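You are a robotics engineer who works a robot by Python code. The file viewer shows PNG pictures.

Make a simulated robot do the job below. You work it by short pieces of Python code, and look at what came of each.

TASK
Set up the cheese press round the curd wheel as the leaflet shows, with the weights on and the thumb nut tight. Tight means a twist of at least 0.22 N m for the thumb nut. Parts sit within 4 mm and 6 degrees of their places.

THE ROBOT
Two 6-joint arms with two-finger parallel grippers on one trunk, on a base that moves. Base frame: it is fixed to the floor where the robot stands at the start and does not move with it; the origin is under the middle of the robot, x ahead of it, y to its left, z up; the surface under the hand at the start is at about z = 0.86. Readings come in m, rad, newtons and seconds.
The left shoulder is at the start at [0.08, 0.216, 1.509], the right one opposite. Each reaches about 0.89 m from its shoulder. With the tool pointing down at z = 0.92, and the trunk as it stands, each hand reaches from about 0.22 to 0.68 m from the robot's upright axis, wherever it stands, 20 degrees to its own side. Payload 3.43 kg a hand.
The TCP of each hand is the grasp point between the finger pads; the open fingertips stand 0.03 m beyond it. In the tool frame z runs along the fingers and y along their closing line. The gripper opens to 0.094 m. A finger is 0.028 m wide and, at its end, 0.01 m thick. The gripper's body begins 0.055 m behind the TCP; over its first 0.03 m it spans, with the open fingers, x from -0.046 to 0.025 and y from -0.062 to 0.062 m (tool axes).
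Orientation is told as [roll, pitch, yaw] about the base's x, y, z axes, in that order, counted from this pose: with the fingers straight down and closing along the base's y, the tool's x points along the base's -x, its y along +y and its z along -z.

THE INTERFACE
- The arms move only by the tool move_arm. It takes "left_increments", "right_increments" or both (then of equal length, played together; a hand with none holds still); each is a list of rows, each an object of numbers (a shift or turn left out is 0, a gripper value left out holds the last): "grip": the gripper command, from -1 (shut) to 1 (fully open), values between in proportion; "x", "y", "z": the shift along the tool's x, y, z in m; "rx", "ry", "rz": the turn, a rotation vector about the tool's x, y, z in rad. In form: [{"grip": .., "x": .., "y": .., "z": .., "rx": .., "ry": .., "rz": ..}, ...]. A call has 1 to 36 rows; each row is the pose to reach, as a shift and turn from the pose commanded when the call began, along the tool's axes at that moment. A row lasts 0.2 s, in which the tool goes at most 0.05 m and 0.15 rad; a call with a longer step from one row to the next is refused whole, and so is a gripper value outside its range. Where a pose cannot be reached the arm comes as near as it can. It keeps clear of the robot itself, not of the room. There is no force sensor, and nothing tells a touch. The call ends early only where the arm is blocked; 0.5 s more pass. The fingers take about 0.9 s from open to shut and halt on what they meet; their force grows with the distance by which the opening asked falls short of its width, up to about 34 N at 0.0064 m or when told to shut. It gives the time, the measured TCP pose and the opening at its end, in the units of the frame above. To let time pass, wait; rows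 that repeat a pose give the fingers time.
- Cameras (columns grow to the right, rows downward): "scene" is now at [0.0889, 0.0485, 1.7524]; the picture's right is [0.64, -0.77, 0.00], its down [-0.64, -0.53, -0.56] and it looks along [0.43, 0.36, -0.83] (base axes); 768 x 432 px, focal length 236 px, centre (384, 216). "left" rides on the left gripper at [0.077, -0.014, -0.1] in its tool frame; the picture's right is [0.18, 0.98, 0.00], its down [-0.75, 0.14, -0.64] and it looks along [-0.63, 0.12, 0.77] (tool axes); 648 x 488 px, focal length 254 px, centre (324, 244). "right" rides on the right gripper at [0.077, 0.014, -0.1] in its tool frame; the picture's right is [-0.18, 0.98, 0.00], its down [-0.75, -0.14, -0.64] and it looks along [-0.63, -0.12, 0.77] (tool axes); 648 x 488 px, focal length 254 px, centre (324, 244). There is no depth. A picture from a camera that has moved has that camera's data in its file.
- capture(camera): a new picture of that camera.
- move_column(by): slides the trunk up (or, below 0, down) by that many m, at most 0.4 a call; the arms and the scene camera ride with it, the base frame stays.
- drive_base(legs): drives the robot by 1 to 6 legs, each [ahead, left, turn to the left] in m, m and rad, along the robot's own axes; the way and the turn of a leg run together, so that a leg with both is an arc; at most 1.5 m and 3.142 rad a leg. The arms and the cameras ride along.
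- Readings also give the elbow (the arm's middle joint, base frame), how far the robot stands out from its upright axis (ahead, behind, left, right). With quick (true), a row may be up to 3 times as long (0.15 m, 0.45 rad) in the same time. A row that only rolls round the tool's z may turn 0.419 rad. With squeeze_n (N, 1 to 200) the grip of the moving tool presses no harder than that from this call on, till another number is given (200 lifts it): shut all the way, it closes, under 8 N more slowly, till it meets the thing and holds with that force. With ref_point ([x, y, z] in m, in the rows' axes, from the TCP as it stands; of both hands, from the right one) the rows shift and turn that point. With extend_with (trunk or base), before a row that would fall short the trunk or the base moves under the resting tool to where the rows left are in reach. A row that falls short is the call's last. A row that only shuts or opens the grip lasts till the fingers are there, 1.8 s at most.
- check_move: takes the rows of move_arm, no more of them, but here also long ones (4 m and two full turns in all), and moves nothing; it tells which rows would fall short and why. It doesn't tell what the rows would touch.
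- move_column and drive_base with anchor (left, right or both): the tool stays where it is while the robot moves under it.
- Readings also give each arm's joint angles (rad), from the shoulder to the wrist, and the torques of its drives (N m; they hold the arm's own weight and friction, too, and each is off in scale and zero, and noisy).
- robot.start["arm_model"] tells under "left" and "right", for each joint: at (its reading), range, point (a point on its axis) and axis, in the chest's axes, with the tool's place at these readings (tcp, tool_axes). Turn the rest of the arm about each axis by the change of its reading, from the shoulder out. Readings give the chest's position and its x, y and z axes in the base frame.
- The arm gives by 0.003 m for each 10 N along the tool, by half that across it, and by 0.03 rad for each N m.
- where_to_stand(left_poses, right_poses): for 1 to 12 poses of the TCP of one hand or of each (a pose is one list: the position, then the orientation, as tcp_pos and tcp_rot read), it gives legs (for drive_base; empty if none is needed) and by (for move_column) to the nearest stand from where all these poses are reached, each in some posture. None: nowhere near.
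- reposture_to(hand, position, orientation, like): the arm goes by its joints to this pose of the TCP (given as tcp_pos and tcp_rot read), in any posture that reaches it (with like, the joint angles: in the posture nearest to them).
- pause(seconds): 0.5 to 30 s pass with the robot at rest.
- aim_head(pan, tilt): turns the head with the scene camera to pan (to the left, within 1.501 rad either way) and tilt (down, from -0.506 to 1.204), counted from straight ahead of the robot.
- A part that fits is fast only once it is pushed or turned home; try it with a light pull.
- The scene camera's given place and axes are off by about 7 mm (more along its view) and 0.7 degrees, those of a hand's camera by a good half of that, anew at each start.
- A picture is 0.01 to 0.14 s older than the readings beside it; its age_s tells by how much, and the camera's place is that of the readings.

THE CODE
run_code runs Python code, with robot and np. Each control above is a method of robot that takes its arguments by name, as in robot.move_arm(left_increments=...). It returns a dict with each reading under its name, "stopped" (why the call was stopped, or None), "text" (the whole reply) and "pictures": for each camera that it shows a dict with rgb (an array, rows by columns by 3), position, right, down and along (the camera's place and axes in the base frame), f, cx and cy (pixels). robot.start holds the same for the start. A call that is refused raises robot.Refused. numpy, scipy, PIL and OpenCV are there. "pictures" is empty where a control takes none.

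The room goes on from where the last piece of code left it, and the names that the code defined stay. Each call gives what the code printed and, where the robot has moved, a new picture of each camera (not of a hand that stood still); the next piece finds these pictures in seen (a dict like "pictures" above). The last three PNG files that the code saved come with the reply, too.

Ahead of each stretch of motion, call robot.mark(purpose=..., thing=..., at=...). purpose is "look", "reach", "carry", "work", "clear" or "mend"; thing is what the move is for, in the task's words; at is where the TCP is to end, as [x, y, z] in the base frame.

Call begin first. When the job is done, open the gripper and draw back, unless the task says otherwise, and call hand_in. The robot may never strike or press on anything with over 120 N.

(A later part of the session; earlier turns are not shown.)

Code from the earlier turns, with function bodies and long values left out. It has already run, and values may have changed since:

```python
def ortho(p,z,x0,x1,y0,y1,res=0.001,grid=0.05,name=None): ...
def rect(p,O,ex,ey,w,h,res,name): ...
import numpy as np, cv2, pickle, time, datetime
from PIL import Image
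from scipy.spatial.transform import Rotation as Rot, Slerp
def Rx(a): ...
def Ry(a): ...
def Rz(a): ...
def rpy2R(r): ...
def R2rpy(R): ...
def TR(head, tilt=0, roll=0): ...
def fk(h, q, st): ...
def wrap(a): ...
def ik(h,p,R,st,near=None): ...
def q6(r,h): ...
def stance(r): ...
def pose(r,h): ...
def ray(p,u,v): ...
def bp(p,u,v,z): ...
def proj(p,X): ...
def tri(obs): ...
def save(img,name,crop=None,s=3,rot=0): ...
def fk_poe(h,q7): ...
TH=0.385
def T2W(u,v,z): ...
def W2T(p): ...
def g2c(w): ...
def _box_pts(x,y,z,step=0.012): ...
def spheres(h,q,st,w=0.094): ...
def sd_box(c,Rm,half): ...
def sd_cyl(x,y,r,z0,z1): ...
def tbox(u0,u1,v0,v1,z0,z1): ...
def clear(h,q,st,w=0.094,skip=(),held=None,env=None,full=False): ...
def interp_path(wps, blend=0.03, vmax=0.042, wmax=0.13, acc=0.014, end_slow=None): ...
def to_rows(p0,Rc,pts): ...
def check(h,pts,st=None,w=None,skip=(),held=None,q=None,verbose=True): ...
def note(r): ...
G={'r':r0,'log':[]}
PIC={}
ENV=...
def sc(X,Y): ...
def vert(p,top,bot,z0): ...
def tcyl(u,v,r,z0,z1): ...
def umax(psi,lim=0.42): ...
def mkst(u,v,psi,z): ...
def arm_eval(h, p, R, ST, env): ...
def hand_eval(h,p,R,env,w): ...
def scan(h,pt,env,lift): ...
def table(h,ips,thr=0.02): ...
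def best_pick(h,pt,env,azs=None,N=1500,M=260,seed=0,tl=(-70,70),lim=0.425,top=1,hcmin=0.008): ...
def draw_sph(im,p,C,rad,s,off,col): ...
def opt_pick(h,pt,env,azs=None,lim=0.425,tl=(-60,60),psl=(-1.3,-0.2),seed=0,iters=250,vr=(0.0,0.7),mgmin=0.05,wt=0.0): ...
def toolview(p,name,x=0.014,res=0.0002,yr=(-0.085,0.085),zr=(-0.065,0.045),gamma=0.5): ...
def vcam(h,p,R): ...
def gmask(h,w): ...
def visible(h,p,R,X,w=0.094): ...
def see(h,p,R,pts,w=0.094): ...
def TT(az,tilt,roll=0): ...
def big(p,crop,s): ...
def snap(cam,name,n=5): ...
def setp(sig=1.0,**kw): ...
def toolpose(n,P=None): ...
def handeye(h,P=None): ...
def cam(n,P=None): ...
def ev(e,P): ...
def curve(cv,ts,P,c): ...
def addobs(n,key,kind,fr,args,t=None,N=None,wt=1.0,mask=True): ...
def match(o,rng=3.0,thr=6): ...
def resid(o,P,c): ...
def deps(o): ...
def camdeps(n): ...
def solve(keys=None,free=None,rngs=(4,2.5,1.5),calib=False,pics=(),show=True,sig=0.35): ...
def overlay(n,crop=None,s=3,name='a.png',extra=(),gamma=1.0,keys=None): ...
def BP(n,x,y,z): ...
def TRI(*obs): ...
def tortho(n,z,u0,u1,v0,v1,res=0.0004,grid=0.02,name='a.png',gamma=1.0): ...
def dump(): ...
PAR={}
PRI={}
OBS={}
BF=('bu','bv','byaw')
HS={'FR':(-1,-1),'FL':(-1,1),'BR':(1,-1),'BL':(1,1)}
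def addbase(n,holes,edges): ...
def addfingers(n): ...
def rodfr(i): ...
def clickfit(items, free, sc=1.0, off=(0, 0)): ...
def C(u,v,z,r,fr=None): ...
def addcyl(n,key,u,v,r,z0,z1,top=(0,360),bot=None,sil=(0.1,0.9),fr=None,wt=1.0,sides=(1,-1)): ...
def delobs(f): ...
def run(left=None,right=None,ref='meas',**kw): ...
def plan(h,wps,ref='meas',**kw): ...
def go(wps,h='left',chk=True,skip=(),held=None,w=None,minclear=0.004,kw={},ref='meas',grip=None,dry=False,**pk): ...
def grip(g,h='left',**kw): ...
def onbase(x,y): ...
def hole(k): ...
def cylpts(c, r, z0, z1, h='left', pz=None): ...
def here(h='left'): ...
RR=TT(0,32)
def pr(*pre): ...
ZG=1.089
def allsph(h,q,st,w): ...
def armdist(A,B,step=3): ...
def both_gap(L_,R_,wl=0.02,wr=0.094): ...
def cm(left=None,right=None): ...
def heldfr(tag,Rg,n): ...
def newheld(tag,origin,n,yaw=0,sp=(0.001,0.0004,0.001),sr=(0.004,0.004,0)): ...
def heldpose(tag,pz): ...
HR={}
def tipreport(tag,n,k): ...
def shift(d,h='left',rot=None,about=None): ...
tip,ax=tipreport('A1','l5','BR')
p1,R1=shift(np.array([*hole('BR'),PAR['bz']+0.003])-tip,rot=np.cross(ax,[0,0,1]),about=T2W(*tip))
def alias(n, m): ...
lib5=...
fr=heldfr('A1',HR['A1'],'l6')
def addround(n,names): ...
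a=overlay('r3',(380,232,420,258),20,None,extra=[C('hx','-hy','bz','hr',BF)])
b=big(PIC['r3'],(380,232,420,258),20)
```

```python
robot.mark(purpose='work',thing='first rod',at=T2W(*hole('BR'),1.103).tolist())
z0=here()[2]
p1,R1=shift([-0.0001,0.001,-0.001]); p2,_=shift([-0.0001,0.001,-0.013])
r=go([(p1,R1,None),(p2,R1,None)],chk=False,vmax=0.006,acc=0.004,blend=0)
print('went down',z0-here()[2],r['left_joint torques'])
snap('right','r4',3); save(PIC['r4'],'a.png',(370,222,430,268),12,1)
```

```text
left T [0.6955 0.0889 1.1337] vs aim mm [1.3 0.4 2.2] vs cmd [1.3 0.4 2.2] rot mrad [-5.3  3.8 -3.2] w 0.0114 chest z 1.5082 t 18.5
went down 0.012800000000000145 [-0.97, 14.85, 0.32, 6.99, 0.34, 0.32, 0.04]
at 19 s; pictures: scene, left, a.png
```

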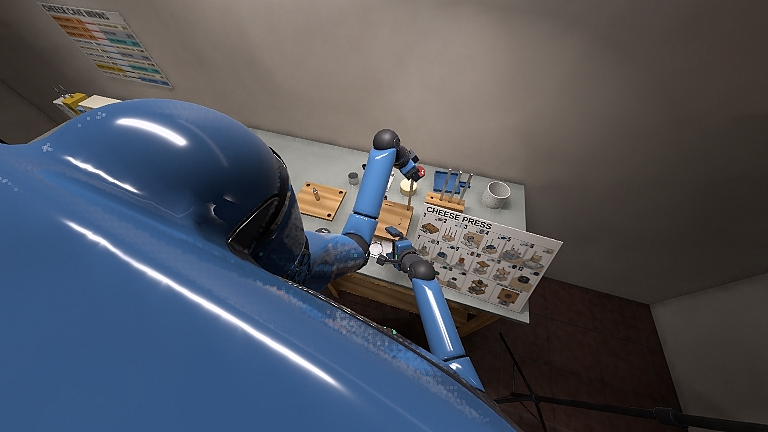

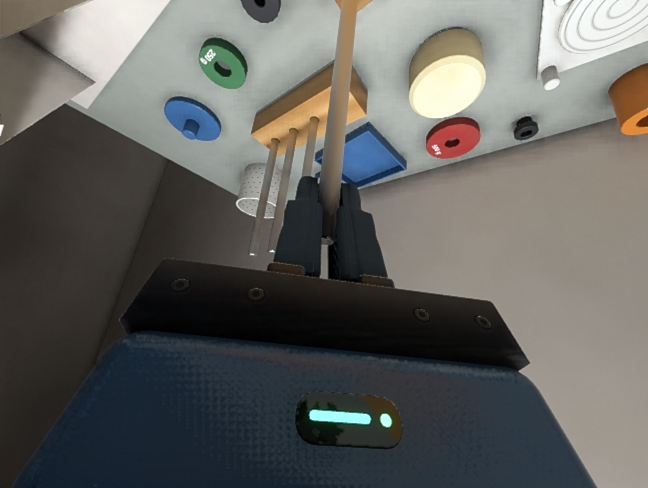

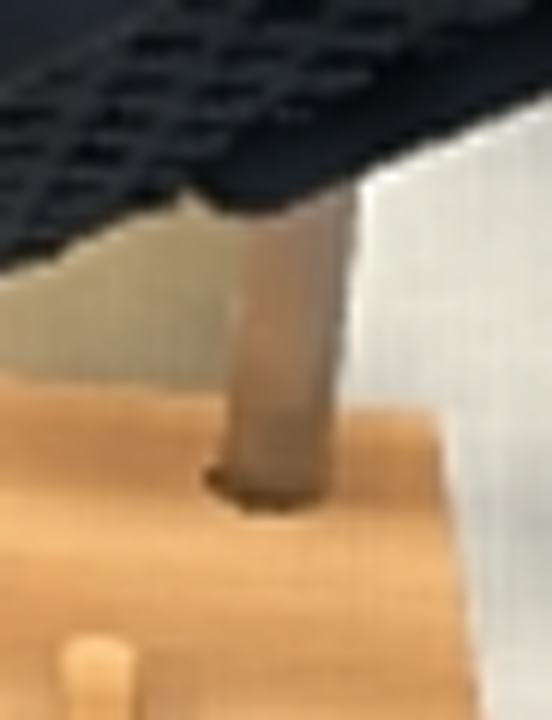

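```python
p2,R1=shift([-0.0005,0.0005,-0.030])
r=go([(p2,R1,None)],chk=False,vmax=0.01,acc=0.005,blend=0)
print('depth',PAR['bz']-(0.9219-(z0-here()[2])),r['left_joint torques'])
```

```text
left T [0.6948 0.0881 1.1153] vs aim mm [ 1.2 -1.  13.8] vs cmd [ 1.2 -1.  13.8] rot mrad [-3.6 -6.5 -1.9] w 0.0115 chest z 1.5087 t 19.5
depth 0.02716731038863518 [-0.94, 3.52, 0.18, 1.58, -0.68, -0.97, -0.21]
at 20 s; pictures: scene, left
```

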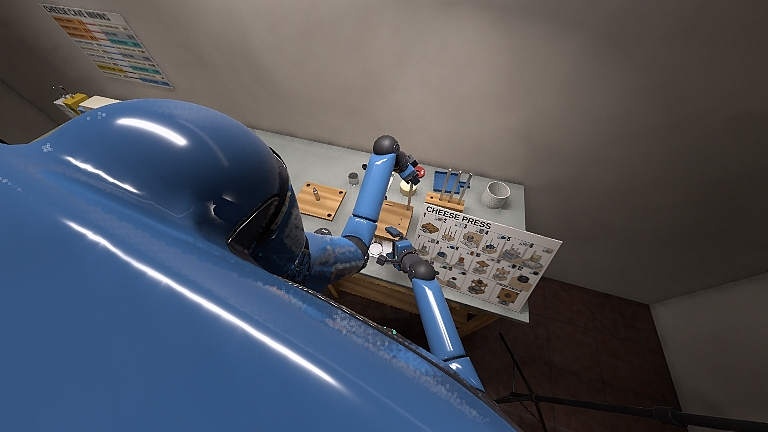

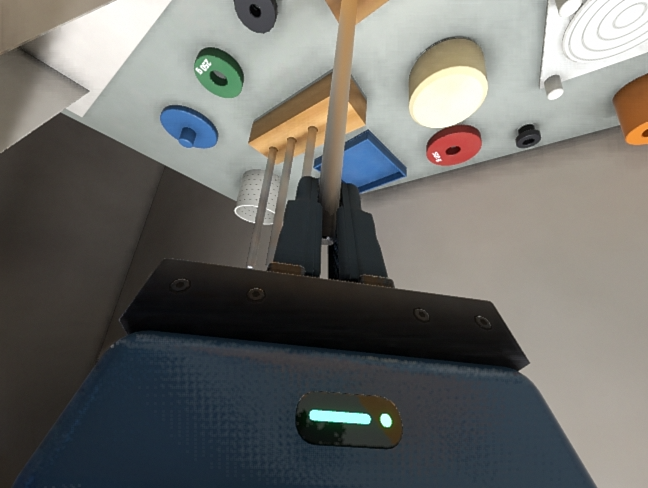

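```python
a=overlay('l1',(302,88,332,116),20,None,keys=lambda k:False,extra=[C('-hx','hy',z,0.0065,BF) for z in ('bz-0.026',)],gamma=0.6)
b=overlay('r2',(260,0,330,100),5.6,None,keys=lambda k:False,extra=[('line',BF,('-bx','-by','bz-0.026','-bx','by','bz-0.026'))])
Image.fromarray(np.hstack([a,b])).save('a.png')
```

```text
at 20 s; pictures: a.png
```

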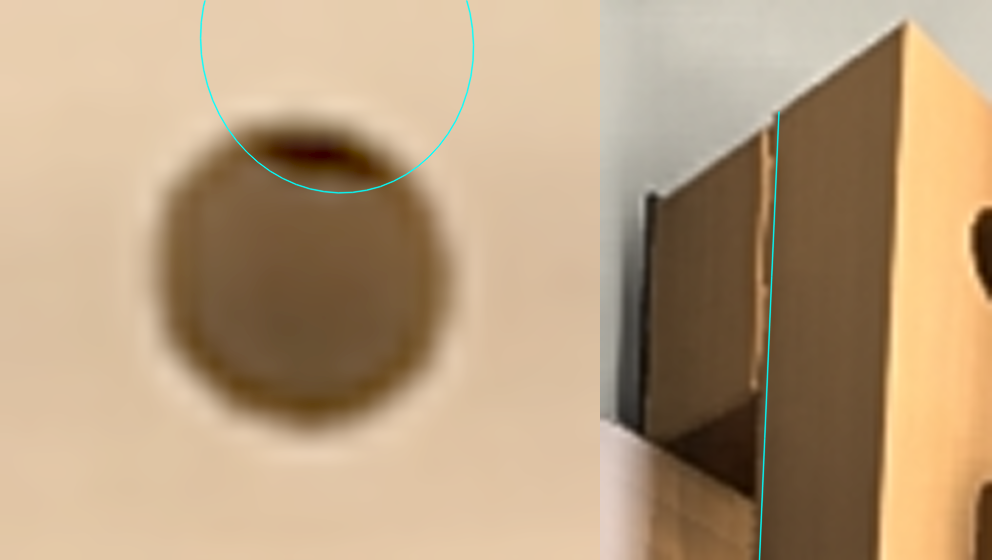

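```python
print('TL',TRI(('l5',50.5,68),('l6',22.5,96),('r0',628.7,230)))
print('TR',TRI(('s1',563,242-3),('r1',419,278)))
print('prop',TRI(('l5',104,69),('l6',98,75),('l1',85.5,147.5),('l0',29.5,250.3)))
print('foot corner',BP('l5',96,95,0.861),BP('l6',91,101.5,0.861))
setp(0.01,lu=0.589,lv=0.029,lz=1.123,lw=0.426,lh=0.305); setp(lyaw=(-0.057,0.03),lp=(0.52,0.05))
LF=('pose',('lu','lv','lz'),(0,0,'lyaw')); bot=('-lh*np.sin(lp)',None,'-lh*np.cos(lp)')
LE={'T':(0,0,0,0,'-lw',0),'L':(0,0,0,bot[0],0,bot[2]),'R':(0,'-lw',0,bot[0],'-lw',bot[2])}
clickfit([('r0',('line',LF,LE['T']),[(628.7,230),(560,255)]),('r0',('line',LF,LE['L']),[(628.7,230),(440,0)]),('r1',('line',LF,LE['T']),[(415,5),(417,160),(419,278)]),('r1',('line',LF,LE['R']),[(419,278),(260,247)]),('l5',('line',LF,LE['T']),[(50.5,68),(0,180)]),('l5',('line',LF,LE['L']),[(50.5,68),(32,0)]),('l6',('line',LF,LE['T']),[(22.5,96),(0,152)]),('l1',('line',LF,LE['L']),[(56,0),(110,88)])],['lu','lv','lz','lw','lyaw','lp'])
ims=[overlay(n,cr,s,None,keys=lambda k:False,extra=[('line',LF,LE[k]) for k in LE]) for n,cr,s in [('l5',(0,0,150,200),3),('r1',(230,0,455,300),2),('r0',(423,0,648,300),2),('l1',(0,0,150,200),3)]]
Image.fromarray(np.hstack(ims)).save('a.png')
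```

```text
TL (array([0.5866, 0.0239, 1.1238]), [array([0.6, 0.4]), array([-0.6, -1.9]), array([0.1, 2.2])])
TR (array([ 0.5739, -0.3983,  1.1238]), [array([-0.5,  4.3]), array([ 1.7, -0.6])])
prop (array([ 0.6694, -0.3658,  0.697 ]), [array([ 63.4, -16.7]), array([ 66., -18.]), array([-62.9,  -9.7]), array([-24.2,  -9.7])])
foot corner [ 0.608  -0.3936  0.861 ] [ 0.6087 -0.394   0.861 ]
{'lu': 0.587, 'lv': 0.0308, 'lz': 1.1254, 'lw': 0.4501, 'lyaw': -0.0509, 'lp': 0.3327} max res 59.5
at 20 s; pictures: a.png
```

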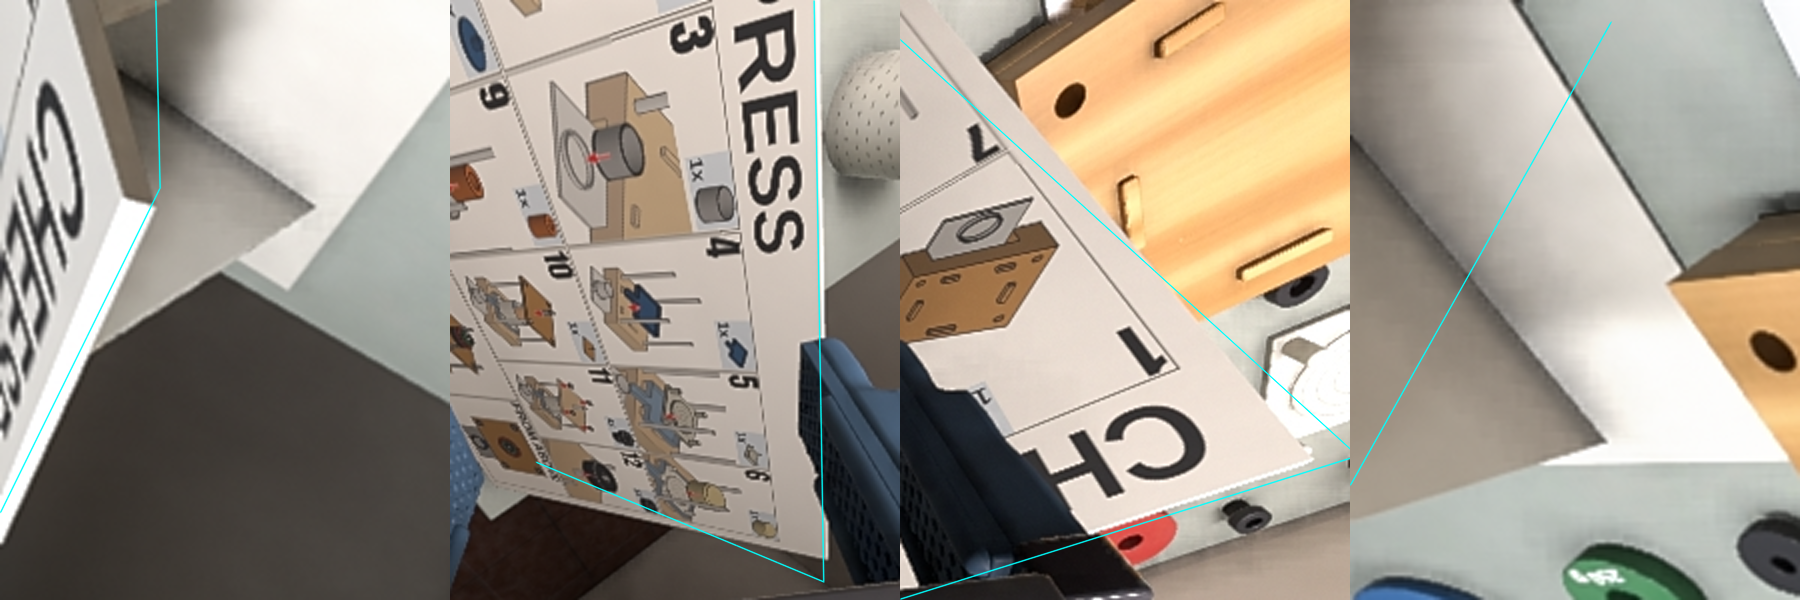

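```python
PAR.update(lu=0.587,lv=0.026,lz=1.123,lw=0.426,lyaw=-0.04,lp=0.52)
clickfit([('r0',('line',LF,LE['T']),[(628.7,230),(560,255)]),('r0',('line',LF,LE['L']),[(628.7,230),(440,0)]),('r1',('line',LF,LE['T']),[(415.5,5),(417,160),(419,278)]),('r1',('line',LF,LE['R']),[(419,278),(260,247)]),('l5',('line',LF,LE['T']),[(51.5,68),(0,180)]),('l5',('line',LF,LE['L']),[(51.5,68),(33,0)]),('l6',('line',LF,LE['T']),[(22.5,96),(0,152)])],['lu','lv','lz','lw','lyaw','lp'])
print('prop l',TRI(('l1',85.5,147.5),('l0',29.5,250.3)),'prop r',BP('l5',104,69,0.864),'foot',BP('l1',140,153.5,0.863),BP('l1',56,0,0.863))
A_=Rz(TH+PAR['lyaw']); lex=-A_[:,1]; ley=A_@[np.sin(PAR['lp']),0,np.cos(PAR['lp'])]; LTL=T2W(PAR['lu'],PAR['lv'],PAR['lz']); ln=np.cross(lex,ley)
ENV['leaflet']=sd_box(LTL+lex*PAR['lw']/2-ley*0.152+ln*0.001,np.stack([lex,ley,ln],1),[PAR['lw']/2+0.002,0.153,0.004])
ENV['prop']=tbox(0.50,0.605,-0.33,-0.04,0.86,0.99)
RT=1.122; CU,CV=PAR['bu'],PAR['bv']; HOLES={k:tuple(hole(k)) for k in HS}
e0=[ENV[k] for k in ('table','leaflet','base','wall','rack','prop')]
rodsP=[tcyl(*x,0.006,0.9,RT) for x in HOLES.values()]
# stack: base .918 + tray .003 + mat .007 + curd .049 + follower .0095 + spacer .059 + plate .014
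print('plate top',.918+.003+.007+.049+.0095+.059+.014)
print('pin',[ (lambda X:X)(BP('l1',*uv,z)) for uv,z in [((536,161),0.874)]],TRI(('l1',573,201),('s2',314.7,189.5-3)),TRI(('l1',563,190),('s2',315.3,191.5-3)))
plateP=[tbox(CU-.089,CU+.089,CV-.105,CV+.105,1.04,1.06),tcyl(CU,CV,0.05,0.92,1.05),tcyl(CU,CV,0.04,1.05,1.12),tcyl(CU,CV,0.009,1.05,1.15)]+[tcyl(*x,0.015,1.06,1.072) for x in HOLES.values()]
e1=e0+rodsP; e2=e1+plateP
PK={'tray_near':((0.895,-0.045,0.888),e1,[np.pi/2,-np.pi/2]),'tray_left':((0.935,0.012,0.888),e1,[0,np.pi]),'hoop':((0.86,-0.245,0.95),e1,None),'follower':((0.7236,-0.247,0.905),e1,None),'red':((0.973,0.107,0.892),e2,None),'green':((0.6945,-0.111,0.892),e2,None),'nut':((0.675,-0.016,0.892),e2,None),'curd':((0.844,0.123,0.905),e1,None)}
for n,(pt,env,azs) in PK.items(): print(n,*opt_pick('left',pt,env,azs,lim=0.43)[:2],sep='\n    ')
```

```text
{'lu': 0.5868, 'lv': 0.0246, 'lz': 1.1238, 'lw': 0.423, 'lyaw': -0.0381, 'lp': 0.5376} max res 2.8
prop l (array([ 0.6122, -0.059 ,  0.8631]), [array([-0. , -0.2]), array([0. , 0.2])]) prop r [ 0.6013 -0.3117  0.864 ] foot [0.6252 0.0089 0.863 ] [0.4788 0.0317 0.863 ]
plate top 1.0595
pin [array([0.6579, 0.51  , 0.874 ])] (array([0.6836, 0.5425, 0.9202]), [array([-0.3,  0.7]), array([-2.4,  2.7])]) (array([0.6931, 0.5528, 0.8895]), [array([-0.3,  0.8]), array([-2.4,  3. ])])
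tray_near
    arm 0.055 hand 0.036 tilt 0 az -90 | v 0.00 psi -74 z 1.477
    arm 0.055 hand 0.036 tilt 0 az -90 | v 0.00 psi -74 z 1.477
tray_left
    arm 0.050 hand 0.052 tilt 8 az 0 | v 0.00 psi -74 z 1.458
    arm 0.050 hand 0.051 tilt 8 az 0 | v 0.00 psi -74 z 1.461
hoop
    arm 0.093 hand 0.102 tilt -4 az 36 | v 0.00 psi -74 z 1.508
    arm 0.090 hand 0.126 tilt -2 az -53 | v 0.00 psi -74 z 1.508
follower
    arm 0.036 hand 0.049 tilt -26 az 0 | v 0.01 psi -74 z 1.508
    arm 0.036 hand 0.054 tilt 27 az -178 | v 0.00 psi -74 z 1.508
red
    arm 0.047 hand 0.033 tilt -49 az 110 | v 0.52 psi -66 z 1.150
    arm 0.035 hand 0.024 tilt 44 az -70 | v 0.53 psi -73 z 1.150
green
    arm 0.015 hand 0.010 tilt -30 az 1 | v 0.14 psi -74 z 1.508
    arm 0.015 hand 0.011 tilt 30 az 173 | v 0.13 psi -73 z 1.508
nut
    arm 0.019 hand 0.029 tilt 20 az 163 | v 0.29 psi -67 z 1.508
    arm 0.017 hand 0.023 tilt 24 az 171 | v 0.20 psi -55 z 1.508
curd
    arm 0.073 hand 0.049 tilt -47 az 74 | v 0.67 psi -74 z 1.150
    arm 0.073 hand 0.049 tilt -47 az 73 | v 0.64 psi -66 z 1.150
at 20 s; pictures: none, as the robot has not moved
```

```python
def seq(h,*parts,ref='cmd'):
    # parts: ('m',wps,kw) moves and ('g',grip) grip-only rows, chained into one list of rows
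    p,R=G['cmd'][h] if ref=='cmd' else pose(G['r'],h); out=[]; g=None
    for pt in parts:
        if pt[0]=='g': g=pt[1]; out.append((p,R,g))
        else:
            out+=interp_path([(p,R,g)]+[(np.array(w[0],float),)+tuple(w[1:]) for w in pt[1]],**(pt[2] if len(pt)>2 else {})); p,R,g=out[-1]
    return out
snap('left','l7'); addround('l7',('green','foll','red','curd','nut'))
for i in (3,4): addcyl('l7','rod%d'%i,0,0,'rr',-0.17,0,top=None,sil=(0.05,0.6),fr=rodfr(i))
addcyl('l7','rod2',0,0,'rr',-0.17,0,top=None,sil=(0.05,0.4),fr=rodfr(2))
solve(calib=True,rngs=(3,2,1.5),show=False); pr('l7_','r2u','r2v','r3u','r3v','r4u','r4v','rtop','n','gr')
ENV['rodBR']=tcyl(*hole('BR'),0.006,0.9,RT)
def to_next_rod(i,unload):
    pm,_=pose(G['r'],'left'); pc,Rc=G['cmd']['left']; pu=pc+[0,0,unload]
    pg_=T2W(PAR['r%du'%i],PAR['r%dv'%i],ZG); back=pu-Rc[:,2]*0.02+[0,0,0.03]
    return pg_,[('m',[(pu,Rc,None)],dict(vmax=0.012,acc=0.02)),('g',g2c(0.026))],[back,Rc]
pg_,parts,(back,Rc)=to_next_rod(2,0.0105)
del ENV['rack2']
pts=seq('left',*parts,('m',[(back,Rc,None),(pg_-RR[:,2]*0.075+[0,0,0.008],RR,None),(pg_,RR,None,0.02)],dict(blend=0.025,vmax=0.04,acc=0.009)),('g',-1))
mg=check('left',pts[:-1],w=0.026); 
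```

```text
rtop=1.0959(0.4)  r2u=0.8004(0.6)  r2v=-0.0363(0.3)  r3u=0.8010(0.5)  r3v=-0.0764(0.4)  r4u=0.8014(0.6)  r4v=-0.1166(0.5)  gru=0.6948(0.4)  grv=-0.1113(0.5)  grz=0.8734(0.5)  grr=0.0290(0.1)  nu=0.6733(0.4)  nv=-0.0116(0.5)  nz=0.8737(0.7)  nr=0.0200(0.1)  nh=0.0053(0.1)  l7_0=-0.0003(0.3)  l7_1=-0.0004(0.3)  l7_2=-0.0010(0.3)  l7_3=-0.0005(0.6)  l7_4=0.0007(0.8)  l7_5=-0.0009(0.6)
left rows 16 joint margin (0.304, 4, array([ 0.3637,  0.3907,  1.7662,  0.3528, -1.7028, -0.5806])) max dq (0.16, 8) 
  clear [(0.0056, 'fing', 'rack3', 15), (0.0065, 'fing', 'rodBR', 4), (0.044, 'body', 'rodBR', 0), (0.0452, 'fing', 'rack4', 14), (0.0458, 'body', 'rack3', 15)]
at 20 s; pictures: none, as the robot has not moved
```

```python
ENV['rack2']=tcyl(PAR['r2u'],PAR['r2v'],0.006,0.87,1.096); mg=check('left',pts[:-1],w=0.026); assert mg[1]>0.004; del ENV['rack2']
robot.mark(purpose='reach',thing='second rod',at=pg_.tolist())
r=run(left=pts); assert 0.010<r['left_gripper_width']<0.0125
snap('left','l8'); newheld('A2',(PAR['r2u']-0.0008,PAR['r2v'],PAR['rtop']),'l8',sp=(0.0012,0.0004,0.0012))
HELD=cylpts((PAR['r2u'],PAR['r2v']),0.006,0.864,1.096); p=W2T(G['cmd']['left'][0]); hb=hole('BL')
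robot.mark(purpose='carry',thing='second rod',at=T2W(*hb,1.115).tolist())
r=go([(T2W(p[0],p[1],ZG+0.045),RR,None,0.02),(T2W(p[0],p[1],ZG+0.08),RR,None),(T2W(0.765,0.06,ZG+0.085),TT(-8,32),None),(T2W(0.745,0.17,ZG+0.085),TT(-18,32),None),(T2W(*hb,ZG+0.075),TT(-25,32),None),(T2W(*hb,ZG+0.062),TT(-25,32),None,0.008)],held=HELD,skip=(('held','rack'),('held','table')),blend=0.014,vmax=0.04,acc=0.008)
snap('left','l9'); snap('right','r5'); alias('r5','r2'); save(PIC['r5'],'a.png',(360,60,648,140),5)
```

```text
left rows 16 joint margin (0.304, 4, array([ 0.3637,  0.3907,  1.7662,  0.3528, -1.7028, -0.5806])) max dq (0.16, 8) 
  clear [(0.0056, 'fing', 'rack3', 15), (0.0065, 'fing', 'rodBR', 4), (0.007, 'fing', 'rack2', 13), (0.044, 'body', 'rodBR', 0), (0.0452, 'fing', 'rack4', 14)]
left T [ 0.8012 -0.0377  1.0914] vs aim mm [ 0.8 -1.4  2.4] vs cmd [ 0.8 -1.4  2.4] rot mrad [0.8 4.5 3.5] w 0.0115 chest z 1.508 t 24.4
left rows 16 joint margin (0.286, 13, array([ 0.6707,  0.3967,  1.7756,  0.3593, -1.7215, -0.5789])) max dq (0.12, 9) 
  clear [(0.0046, 'held', 'base', 15), (0.0083, 'held', 'cleats', 15), (0.0126, 'fing', 'rack3', 0), (0.0301, 'held', 'rack3', 0), (0.0525, 'fing', 'rack4', 0)]
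left T [0.6911 0.2573 1.1514] vs aim mm [-0.1 -1.   0.4] vs cmd [-0.1 -1.   0.4] rot mrad [2.9 0.3 2.9] w 0.0115 chest z 1.508 t 28.0
at 28 s; pictures: scene, left, a.png
```

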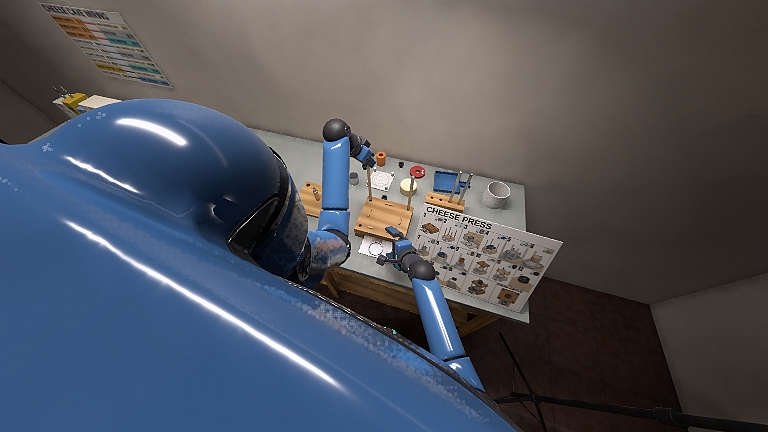

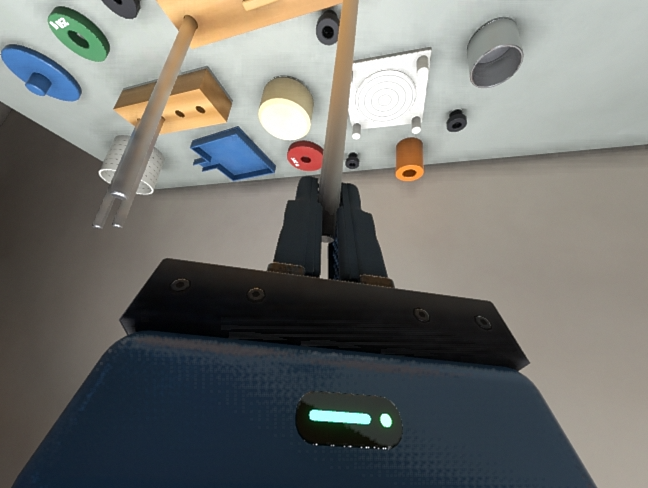

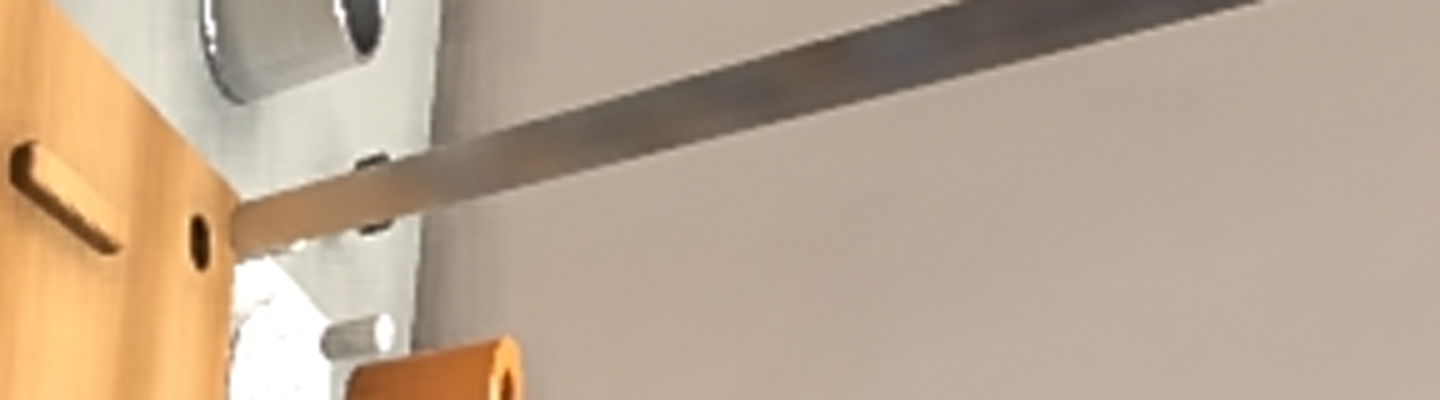

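```python
def fitrod(tag,ln,rn,k,segs=(('-rlen+0.003',-0.04),),extra=()):
    fr=heldfr(tag,HR[tag],ln)
    addcyl(ln,'hrod',0,0,'rr',-0.19,-0.04,top=None,sil=(0,1),fr=fr)
    for s in (1,-1): OBS[ln,'hrod_s%d'%s]['mask']=False
    for j,sg in enumerate(segs): addcyl(rn,'hrod%d'%j,0,0,'rr',*sg,top=None,sil=(0,1),fr=fr)
    addobs(rn,'hrodE','arc',fr,(0,0,'-rlen','rr-0.001'),(-50,50),5,wt=0.3)
    solve(calib=True,rngs=(3,2,1.5),show=False); pr(tag,'rlen',ln+'_')
    print({kk[1]:(len(o['res']),round(float(np.median(o['res'])),2)) for kk,o in OBS.items() if kk[0] in (ln,rn) and kk[1].startswith('hrod') and len(o['res'])})
    return tipreport(tag,ln,k)
addround('l9',('green','foll','curd','spacer','cup')); addround('l8',('red','curd'))
for i in (3,4): addcyl('l8','rod%d'%i,0,0,'rr',-0.17,0,top=None,sil=(0.05,0.95),fr=rodfr(i))
addobs('l9','baseB','line',BF,('bx','-by','bz','bx','by','bz'),(0.05,0.6)); addobs('l9','baseR','line',BF,('-bx','-by','bz','bx','-by','bz'),(0.75,0.97))
tip,ax=fitrod('A2','l9','r5','BL')
overlay('r5',(360,60,648,140),5,'a.png');
```

```text
rlen=0.2329(1.1)  A2x=-0.0009(0.6)  A2y=0.0001(0.1)  A2z=-0.0034(0.8)  A2a=0.0023(1.3)  A2b=0.0022(2.0)  A2c=0.0000(0.0)  l9_0=-0.0001(0.3)  l9_1=-0.0001(0.3)  l9_2=0.0007(0.3)  l9_3=-0.0004(0.5)  l9_4=-0.0008(0.8)  l9_5=-0.0012(0.5)
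{'hrod_s1': (39, 0.01), 'hrod_s-1': (39, -0.11), 'hrod0_s1': (39, 0.11), 'hrod0_s-1': (39, -0.12), 'hrodE': (5, -0.21)}
top [0.6901 0.2577 1.1555] tip [0.6907 0.2581 0.9226] lean mrad [-2.4 -1.6] tip-hole mm [-1.16 -0.33  4.85]
at 28 s; pictures: a.png
```

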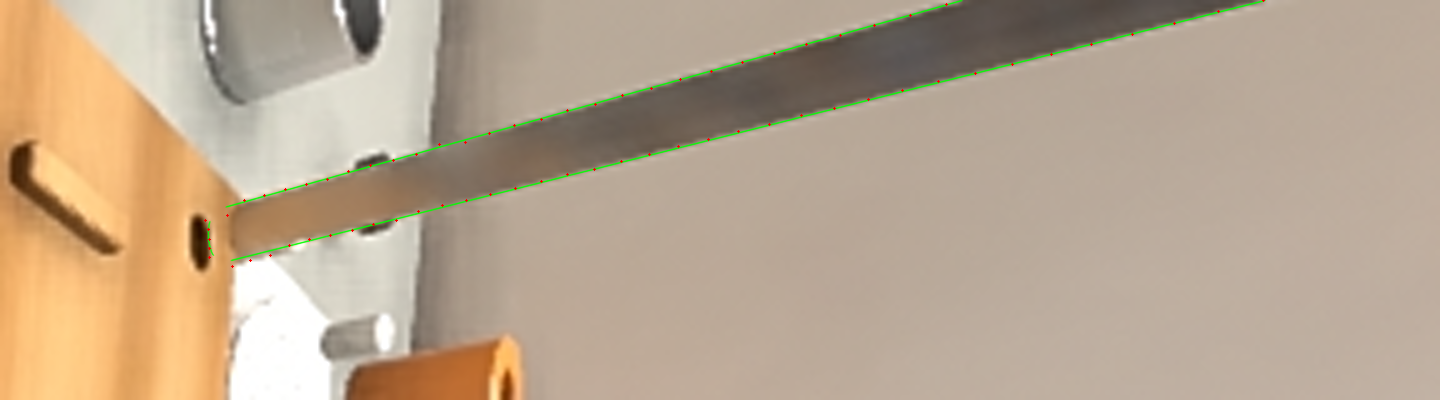

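```python
delobs(lambda k:k==('r5','hrodE')); PAR['rlen']=0.2305
addcyl('r5','hrod0',0,0,'rr','-rlen+0.008',-0.04,top=None,sil=(0,1),fr=heldfr('A2',HR['A2'],'l9'))
solve(calib=True,rngs=(2,1.5),show=False); pr('A2','rlen','l9_','bu','bv','bz'); tip,ax=tipreport('A2','l9','BL')
fr=heldfr('A2',HR['A2'],'l9')
a=overlay('r5',(390,90,430,120),16,None,extra=[C('hx','hy','bz','hr',BF),C(0,0,'-rlen','rr',fr)],keys=lambda k:False); b=big(PIC['r5'],(390,90,430,120),16); Image.fromarray(np.hstack([np.rot90(a),np.rot90(b)])).save('a.png')
```

```text
bu=0.6252(0.3)  bv=0.1723(0.2)  bz=0.9177(0.4)  rlen=0.2311(1.6)  A2x=-0.0015(0.7)  A2y=0.0001(0.1)  A2z=-0.0044(1.0)  A2a=0.0021(1.3)  A2b=0.0023(2.1)  A2c=0.0000(0.0)  l9_0=-0.0001(0.3)  l9_1=-0.0001(0.3)  l9_2=0.0007(0.3)  l9_3=-0.0004(0.5)  l9_4=-0.0007(0.8)  l9_5=-0.0012(0.5)
top [0.6901 0.2577 1.1566] tip [0.6906 0.2581 0.9255] lean mrad [-2.1 -1.6] tip-hole mm [-1.22 -0.33  7.82]
at 28 s; pictures: a.png
```

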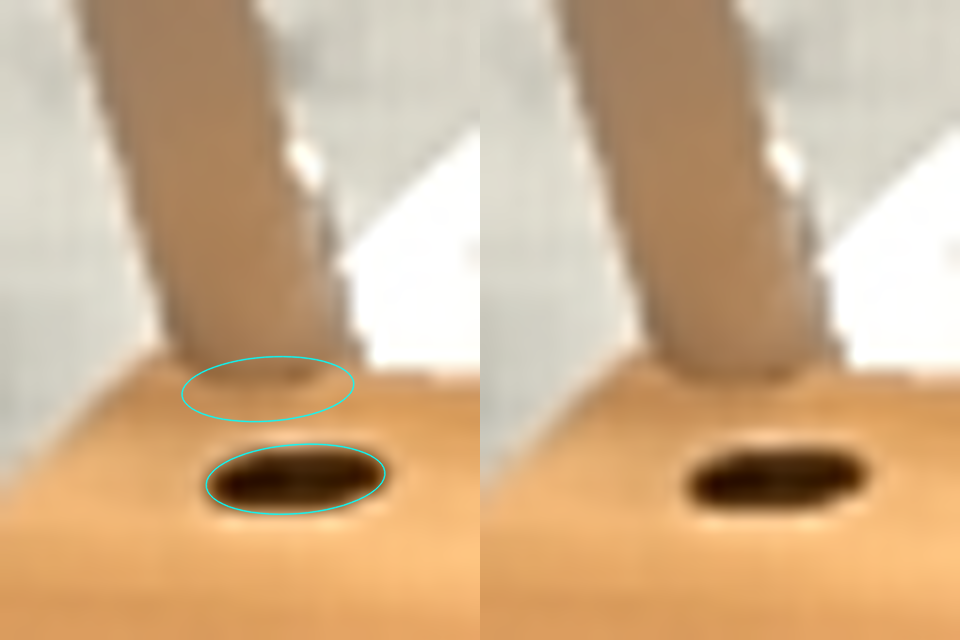

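```python
def insert(k,tip,name,zfin):
    robot.mark(purpose='work',thing=name,at=T2W(*hole(k),zfin).tolist())
    d=np.array(hole(k))-tip[:2]; h=tip[2]-PAR['bz']; z0=here()[2]
    p1,R1=shift([*d,-(h-0.003)]); p2,_=shift([*d,-(h+0.008)])
    r=go([(p1,R1,None),(p2,R1,None)],chk=False,vmax=0.007,acc=0.005,blend=0)
    lag=here()[2]-(z0-h-0.008); print('lag %.1f mm'%(lag*1000),r['left_joint torques'])
    if lag>0.003: return False
    dz=here()[2]-zfin+0.005; p2,R1=shift([0,0,-dz])
    r=go([(p2,R1,None)],chk=False,vmax=0.01,acc=0.006,blend=0)
    print('end z %.4f (expected %.4f)'%(here()[2],zfin),r['left_joint torques']); return True
ok=insert('BL',tip,'second rod',1.1153+0.002)
snap('right','r6',3); save(PIC['r6'],'a.png',(380,80,440,130),10,1)
```

```text
left T [0.6915 0.2581 1.1351] vs aim mm [-0.9 -0.6 -0.1] vs cmd [-0.9 -0.6 -0.1] rot mrad [-0.1  1.7  0.8] w 0.0115 chest z 1.508 t 28.9
lag -0.5 mm [-0.69, 14.69, 0.07, 6.91, 0.23, 0.39, 0.03]
left T [0.6921 0.259  1.1147] vs aim mm [-0.3  0.4  2.3] vs cmd [-0.3  0.4  2.3] rot mrad [-0.2 -0.4 -1.7] w 0.0115 chest z 1.5081 t 29.8
end z 1.1147 (expected 1.1173) [-0.62, 11.88, 0.19, 6.3, 0.17, 0.08, -0.09]
at 30 s; pictures: scene, left, a.png
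```

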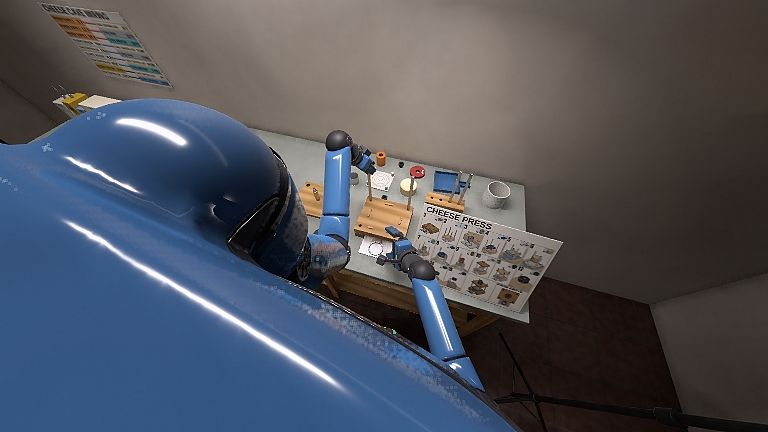

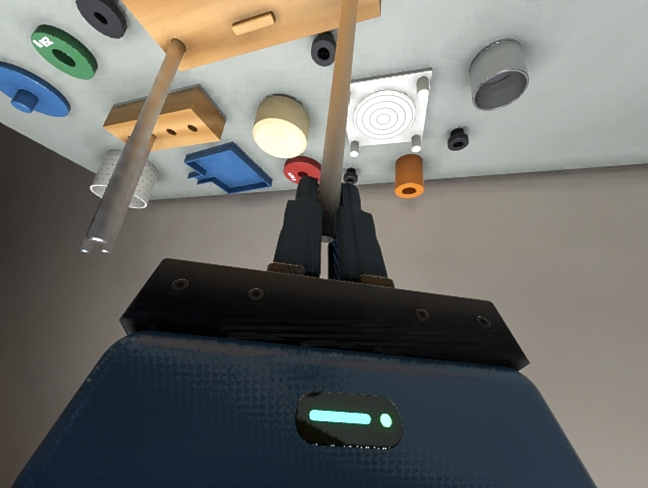

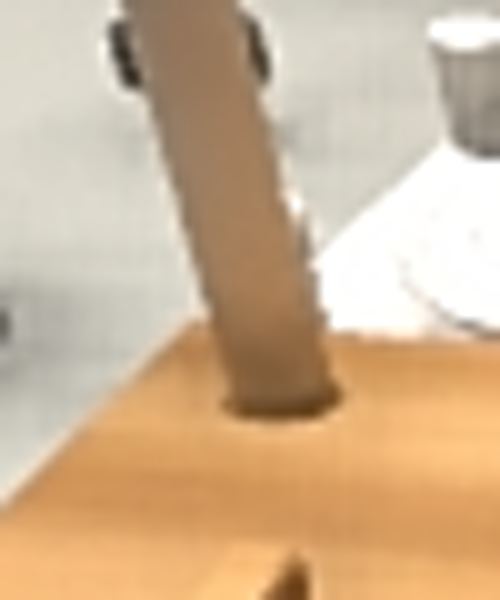

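```python
ENV['rodBL']=tcyl(*hole('BL'),0.006,0.9,RT)
def fetch_rod(i,unload,name,via=()):
    pg_,parts,(back,Rc)=to_next_rod(i,unload); pg_=pg_-[0,0,0.0015]
    pts=seq('left',*parts,('m',[(back,Rc,None)]+list(via)+[(pg_-RR[:,2]*0.075+[0,0,0.008],RR,None),(pg_,RR,None,0.018)],dict(blend=0.025,vmax=0.042,acc=0.009)),('g',-1))
    mg=check('left',pts[:-1],w=0.026); assert mg[1]>0.004 and mg[0]>0.05; del ENV['rack%d'%i]
    robot.mark(purpose='reach',thing=name,at=pg_.tolist())
    r=run(left=pts); assert 0.010<r['left_gripper_width']<0.0125
fetch_rod(3,0.002,'third rod',via=[(T2W(0.715,0.12,1.185),TT(-12,32),None)])
snap('left','l10'); newheld('A3',(PAR['r3u']-0.0008,PAR['r3v'],PAR['rtop']),'l10',sp=(0.0012,0.0004,0.0012))
HELD=cylpts((PAR['r3u'],PAR['r3v']),0.006,0.864,1.096); p=W2T(G['cmd']['left'][0]); hb=hole('FR'); Zg=here()[2]
robot.mark(purpose='carry',thing='third rod',at=T2W(*hb,1.115).tolist())
wps=[(T2W(p[0],p[1],Zg+0.045),RR,None,0.02),(T2W(p[0],p[1],Zg+0.08),RR,None),(T2W(0.68,0.015,Zg+0.085),TT(-18,32),None),(T2W(0.60,0.078,Zg+0.082),TT(-34,32),None),(T2W(*hb,Zg+0.075),TT(-40,32),None),(T2W(*hb,Zg+0.061),TT(-40,32),None,0.008)]
pts=go(wps,held=HELD,skip=(('held','rack'),('held','table')),blend=0.014,vmax=0.04,acc=0.008,dry=True)
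print(both_gap(pts,[G['cmd']['right']+(None,)])); 
X,rad=allsph('right',q6(G['r'],'right'),stance(G['r']),0.094); print('rod-right hand',(tcyl(*hb,0.006,0.9,1.2)(X)-rad).min())
```

```text
left rows 19 joint margin (0.28, 4, array([ 0.6592,  0.3713,  1.816 ,  0.3469, -1.7273, -0.5509])) max dq (0.14, 6) 
  clear [(0.0051, 'fing', 'rack4', 17), (0.0066, 'fing', 'rodBL', 0), (0.0068, 'fing', 'rack3', 16), (0.0346, 'fing', 'rodBR', 7), (0.0443, 'body', 'rack4', 18)]
left T [ 0.8    -0.0768  1.0876] vs aim mm [-1.  -0.3  0.1] vs cmd [-1.  -0.3  0.1] rot mrad [5.1 1.5 1.2] w 0.0115 chest z 1.508 t 34.9
left rows 15 joint margin (0.177, 12, array([ 0.3347,  0.0724,  2.2382,  0.3319, -1.8306, -0.4714])) max dq (0.2, 5) 
  clear [(0.006, 'held', 'base', 14), (0.0095, 'held', 'cleats', 14), (0.0124, 'fing', 'rack4', 0), (0.0279, 'held', 'rack4', 0), (0.0317, 'fing', 'leaflet', 14)]
(np.float64(0.044), 7)
rod-right hand 0.029976740189204876
at 35 s; pictures: scene, left
```

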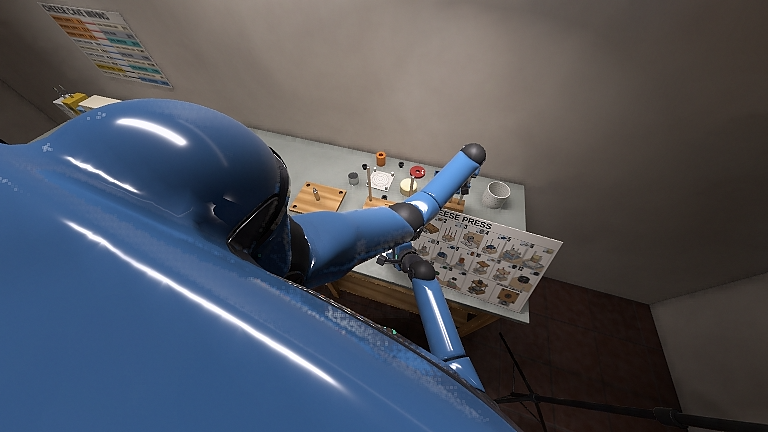

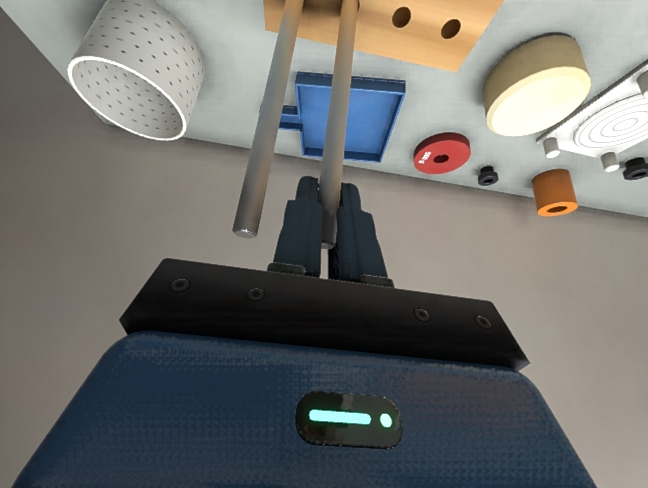

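```python
r=run(left=pts)
snap('left','l11'); snap('right','r7'); alias('r7','r2')
addround('l10',('red','curd','spacer')); addcyl('l10','rod4',0,0,'rr',-0.17,0,top=None,sil=(0.05,0.95),fr=rodfr(4)); addcyl('l10','hoop','hu','hv','hR','tz','hz',top=(80,280),sil=(0.3,0.9))
addround('l11',('green','foll','nut','curd'))
addobs('l11','baseB','line',BF,('bx','-by','bz','bx','by','bz'),(0.02,0.6)); addobs('l11','baseR','line',BF,('-bx','-by','bz','bx','-by','bz'),(0.5,0.97))
def fitrod(tag,ln,rn,k,segs=(('-rlen+0.008',-0.04),)):
    fr=heldfr(tag,HR[tag],ln)
    addcyl(ln,'hrod',0,0,'rr',-0.19,-0.04,top=None,sil=(0,1),fr=fr)
    for s in (1,-1): OBS[ln,'hrod_s%d'%s]['mask']=False
    for j,sg in enumerate(segs): addcyl(rn,'hrod%d'%j,0,0,'rr',*sg,top=None,sil=(0,1),fr=fr)
    solve(calib=True,rngs=(3.5,2,1.5),show=False); pr(tag,ln+'_')
    print({kk[1]:(len(o['res']),round(float(np.median(o['res'])),2)) for kk,o in OBS.items() if kk[0] in (ln,rn) and kk[1].startswith('hrod') and len(o['res'])})
    u,v=proj(cam(rn),T2W(*hole(k),PAR['bz'])).astype(int); cr=(u-12,max(0,v-20),u+45,max(0,v-20)+40)
    a=overlay(rn,cr,11,None,extra=[C('%d*hx'%HS[k][0],'%d*hy'%HS[k][1],'bz','hr',BF),C(0,0,'-rlen','rr',fr)]); b=big(PIC[rn],cr,11); Image.fromarray(np.hstack([np.rot90(a),np.rot90(b)])).save('a.png')
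    return tipreport(tag,ln,k)
tip,ax=fitrod('A3','l11','r7','FR')
```

```text
left T [0.5574 0.0854 1.1495] vs aim mm [-1.2 -0.6  0.9] vs cmd [-1.2 -0.6  0.9] rot mrad [-4.2  0.3  5. ] w 0.0114 chest z 1.508 t 38.3
A3x=-0.0042(0.8)  A3y=0.0001(0.1)  A3z=-0.0072(1.1)  A3a=0.0047(1.2)  A3b=-0.0003(2.4)  A3c=0.0000(0.0)  l11_0=-0.0003(0.3)  l11_1=0.0002(0.3)  l11_2=0.0000(0.3)  l11_3=-0.0005(0.6)  l11_4=0.0010(0.8)  l11_5=-0.0002(0.6)
{'hrod_s1': (39, 0.01), 'hrod_s-1': (40, -0.06), 'hrod0_s1': (22, 0.06), 'hrod0_s-1': (23, -0.13)}
top [0.5571 0.0861 1.1579] tip [0.5568 0.0846 0.9268] lean mrad [1.2 6.3] tip-hole mm [-1.8  -1.36  9.  ]
at 38 s; pictures: scene, left, a.png
```

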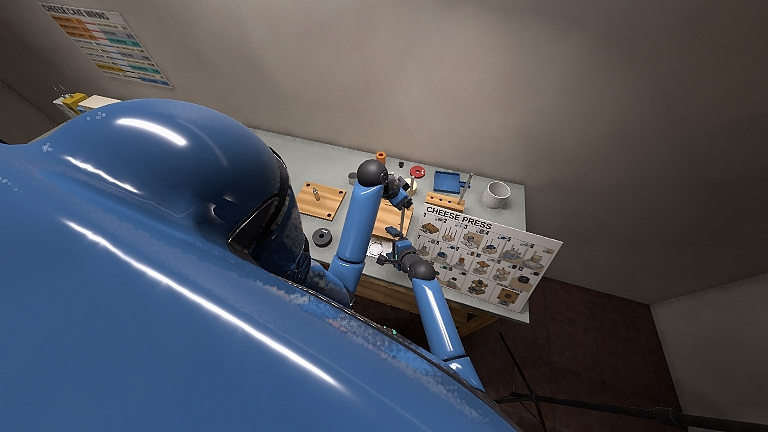

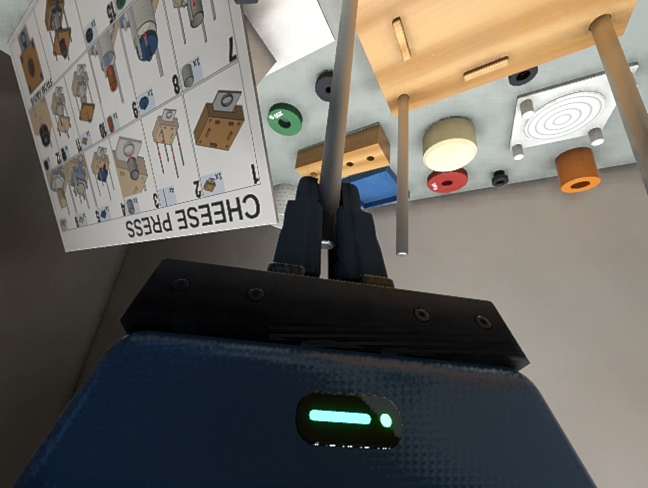

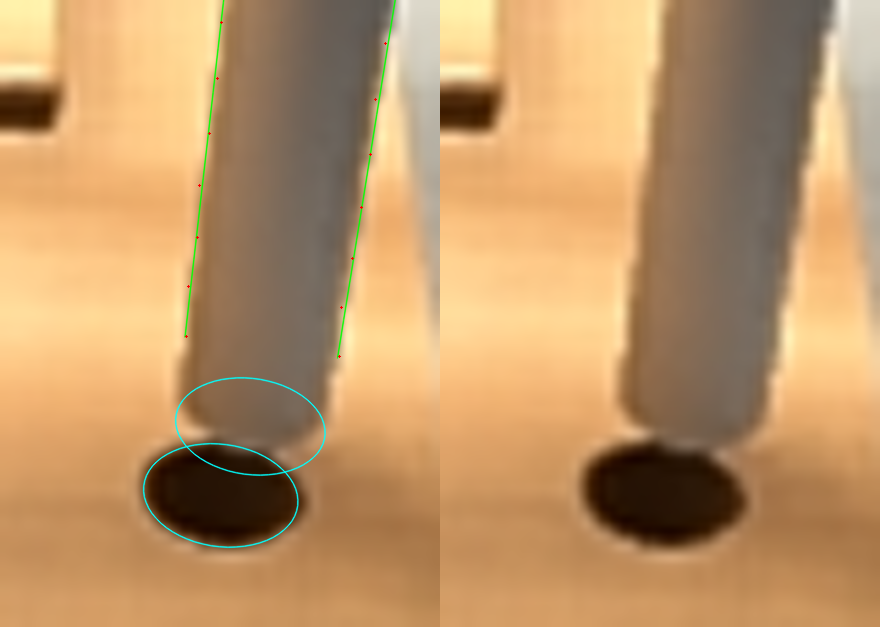

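```python
tip[1]+=0.0001
ok=insert('FR',tip,'third rod',1.1215-0.0084-0.001)
snap('right','r8',3); save(PIC['r8'],'a.png',(300,222,360,272),8,1)
```

```text
left T [0.5583 0.0876 1.1329] vs aim mm [-2.1  0.3  1.3] vs cmd [-2.1  0.3  1.3] rot mrad [-2.3  5.2  7. ] w 0.0114 chest z 1.508 t 39.4
lag 0.4 mm [-1.0, 8.74, 0.73, 6.41, 0.22, 0.44, 0.03]
left T [0.5583 0.0852 1.1118] vs aim mm [-2.1 -2.1  6. ] vs cmd [-2.1 -2.1  6. ] rot mrad [-3.5 -4.2 -3.9] w 0.0115 chest z 1.5098 t 40.5
end z 1.1118 (expected 1.1121) [0.66, 4.66, 0.16, 3.47, -0.48, -0.13, 0.07]
at 41 s; pictures: scene, left, a.png
```

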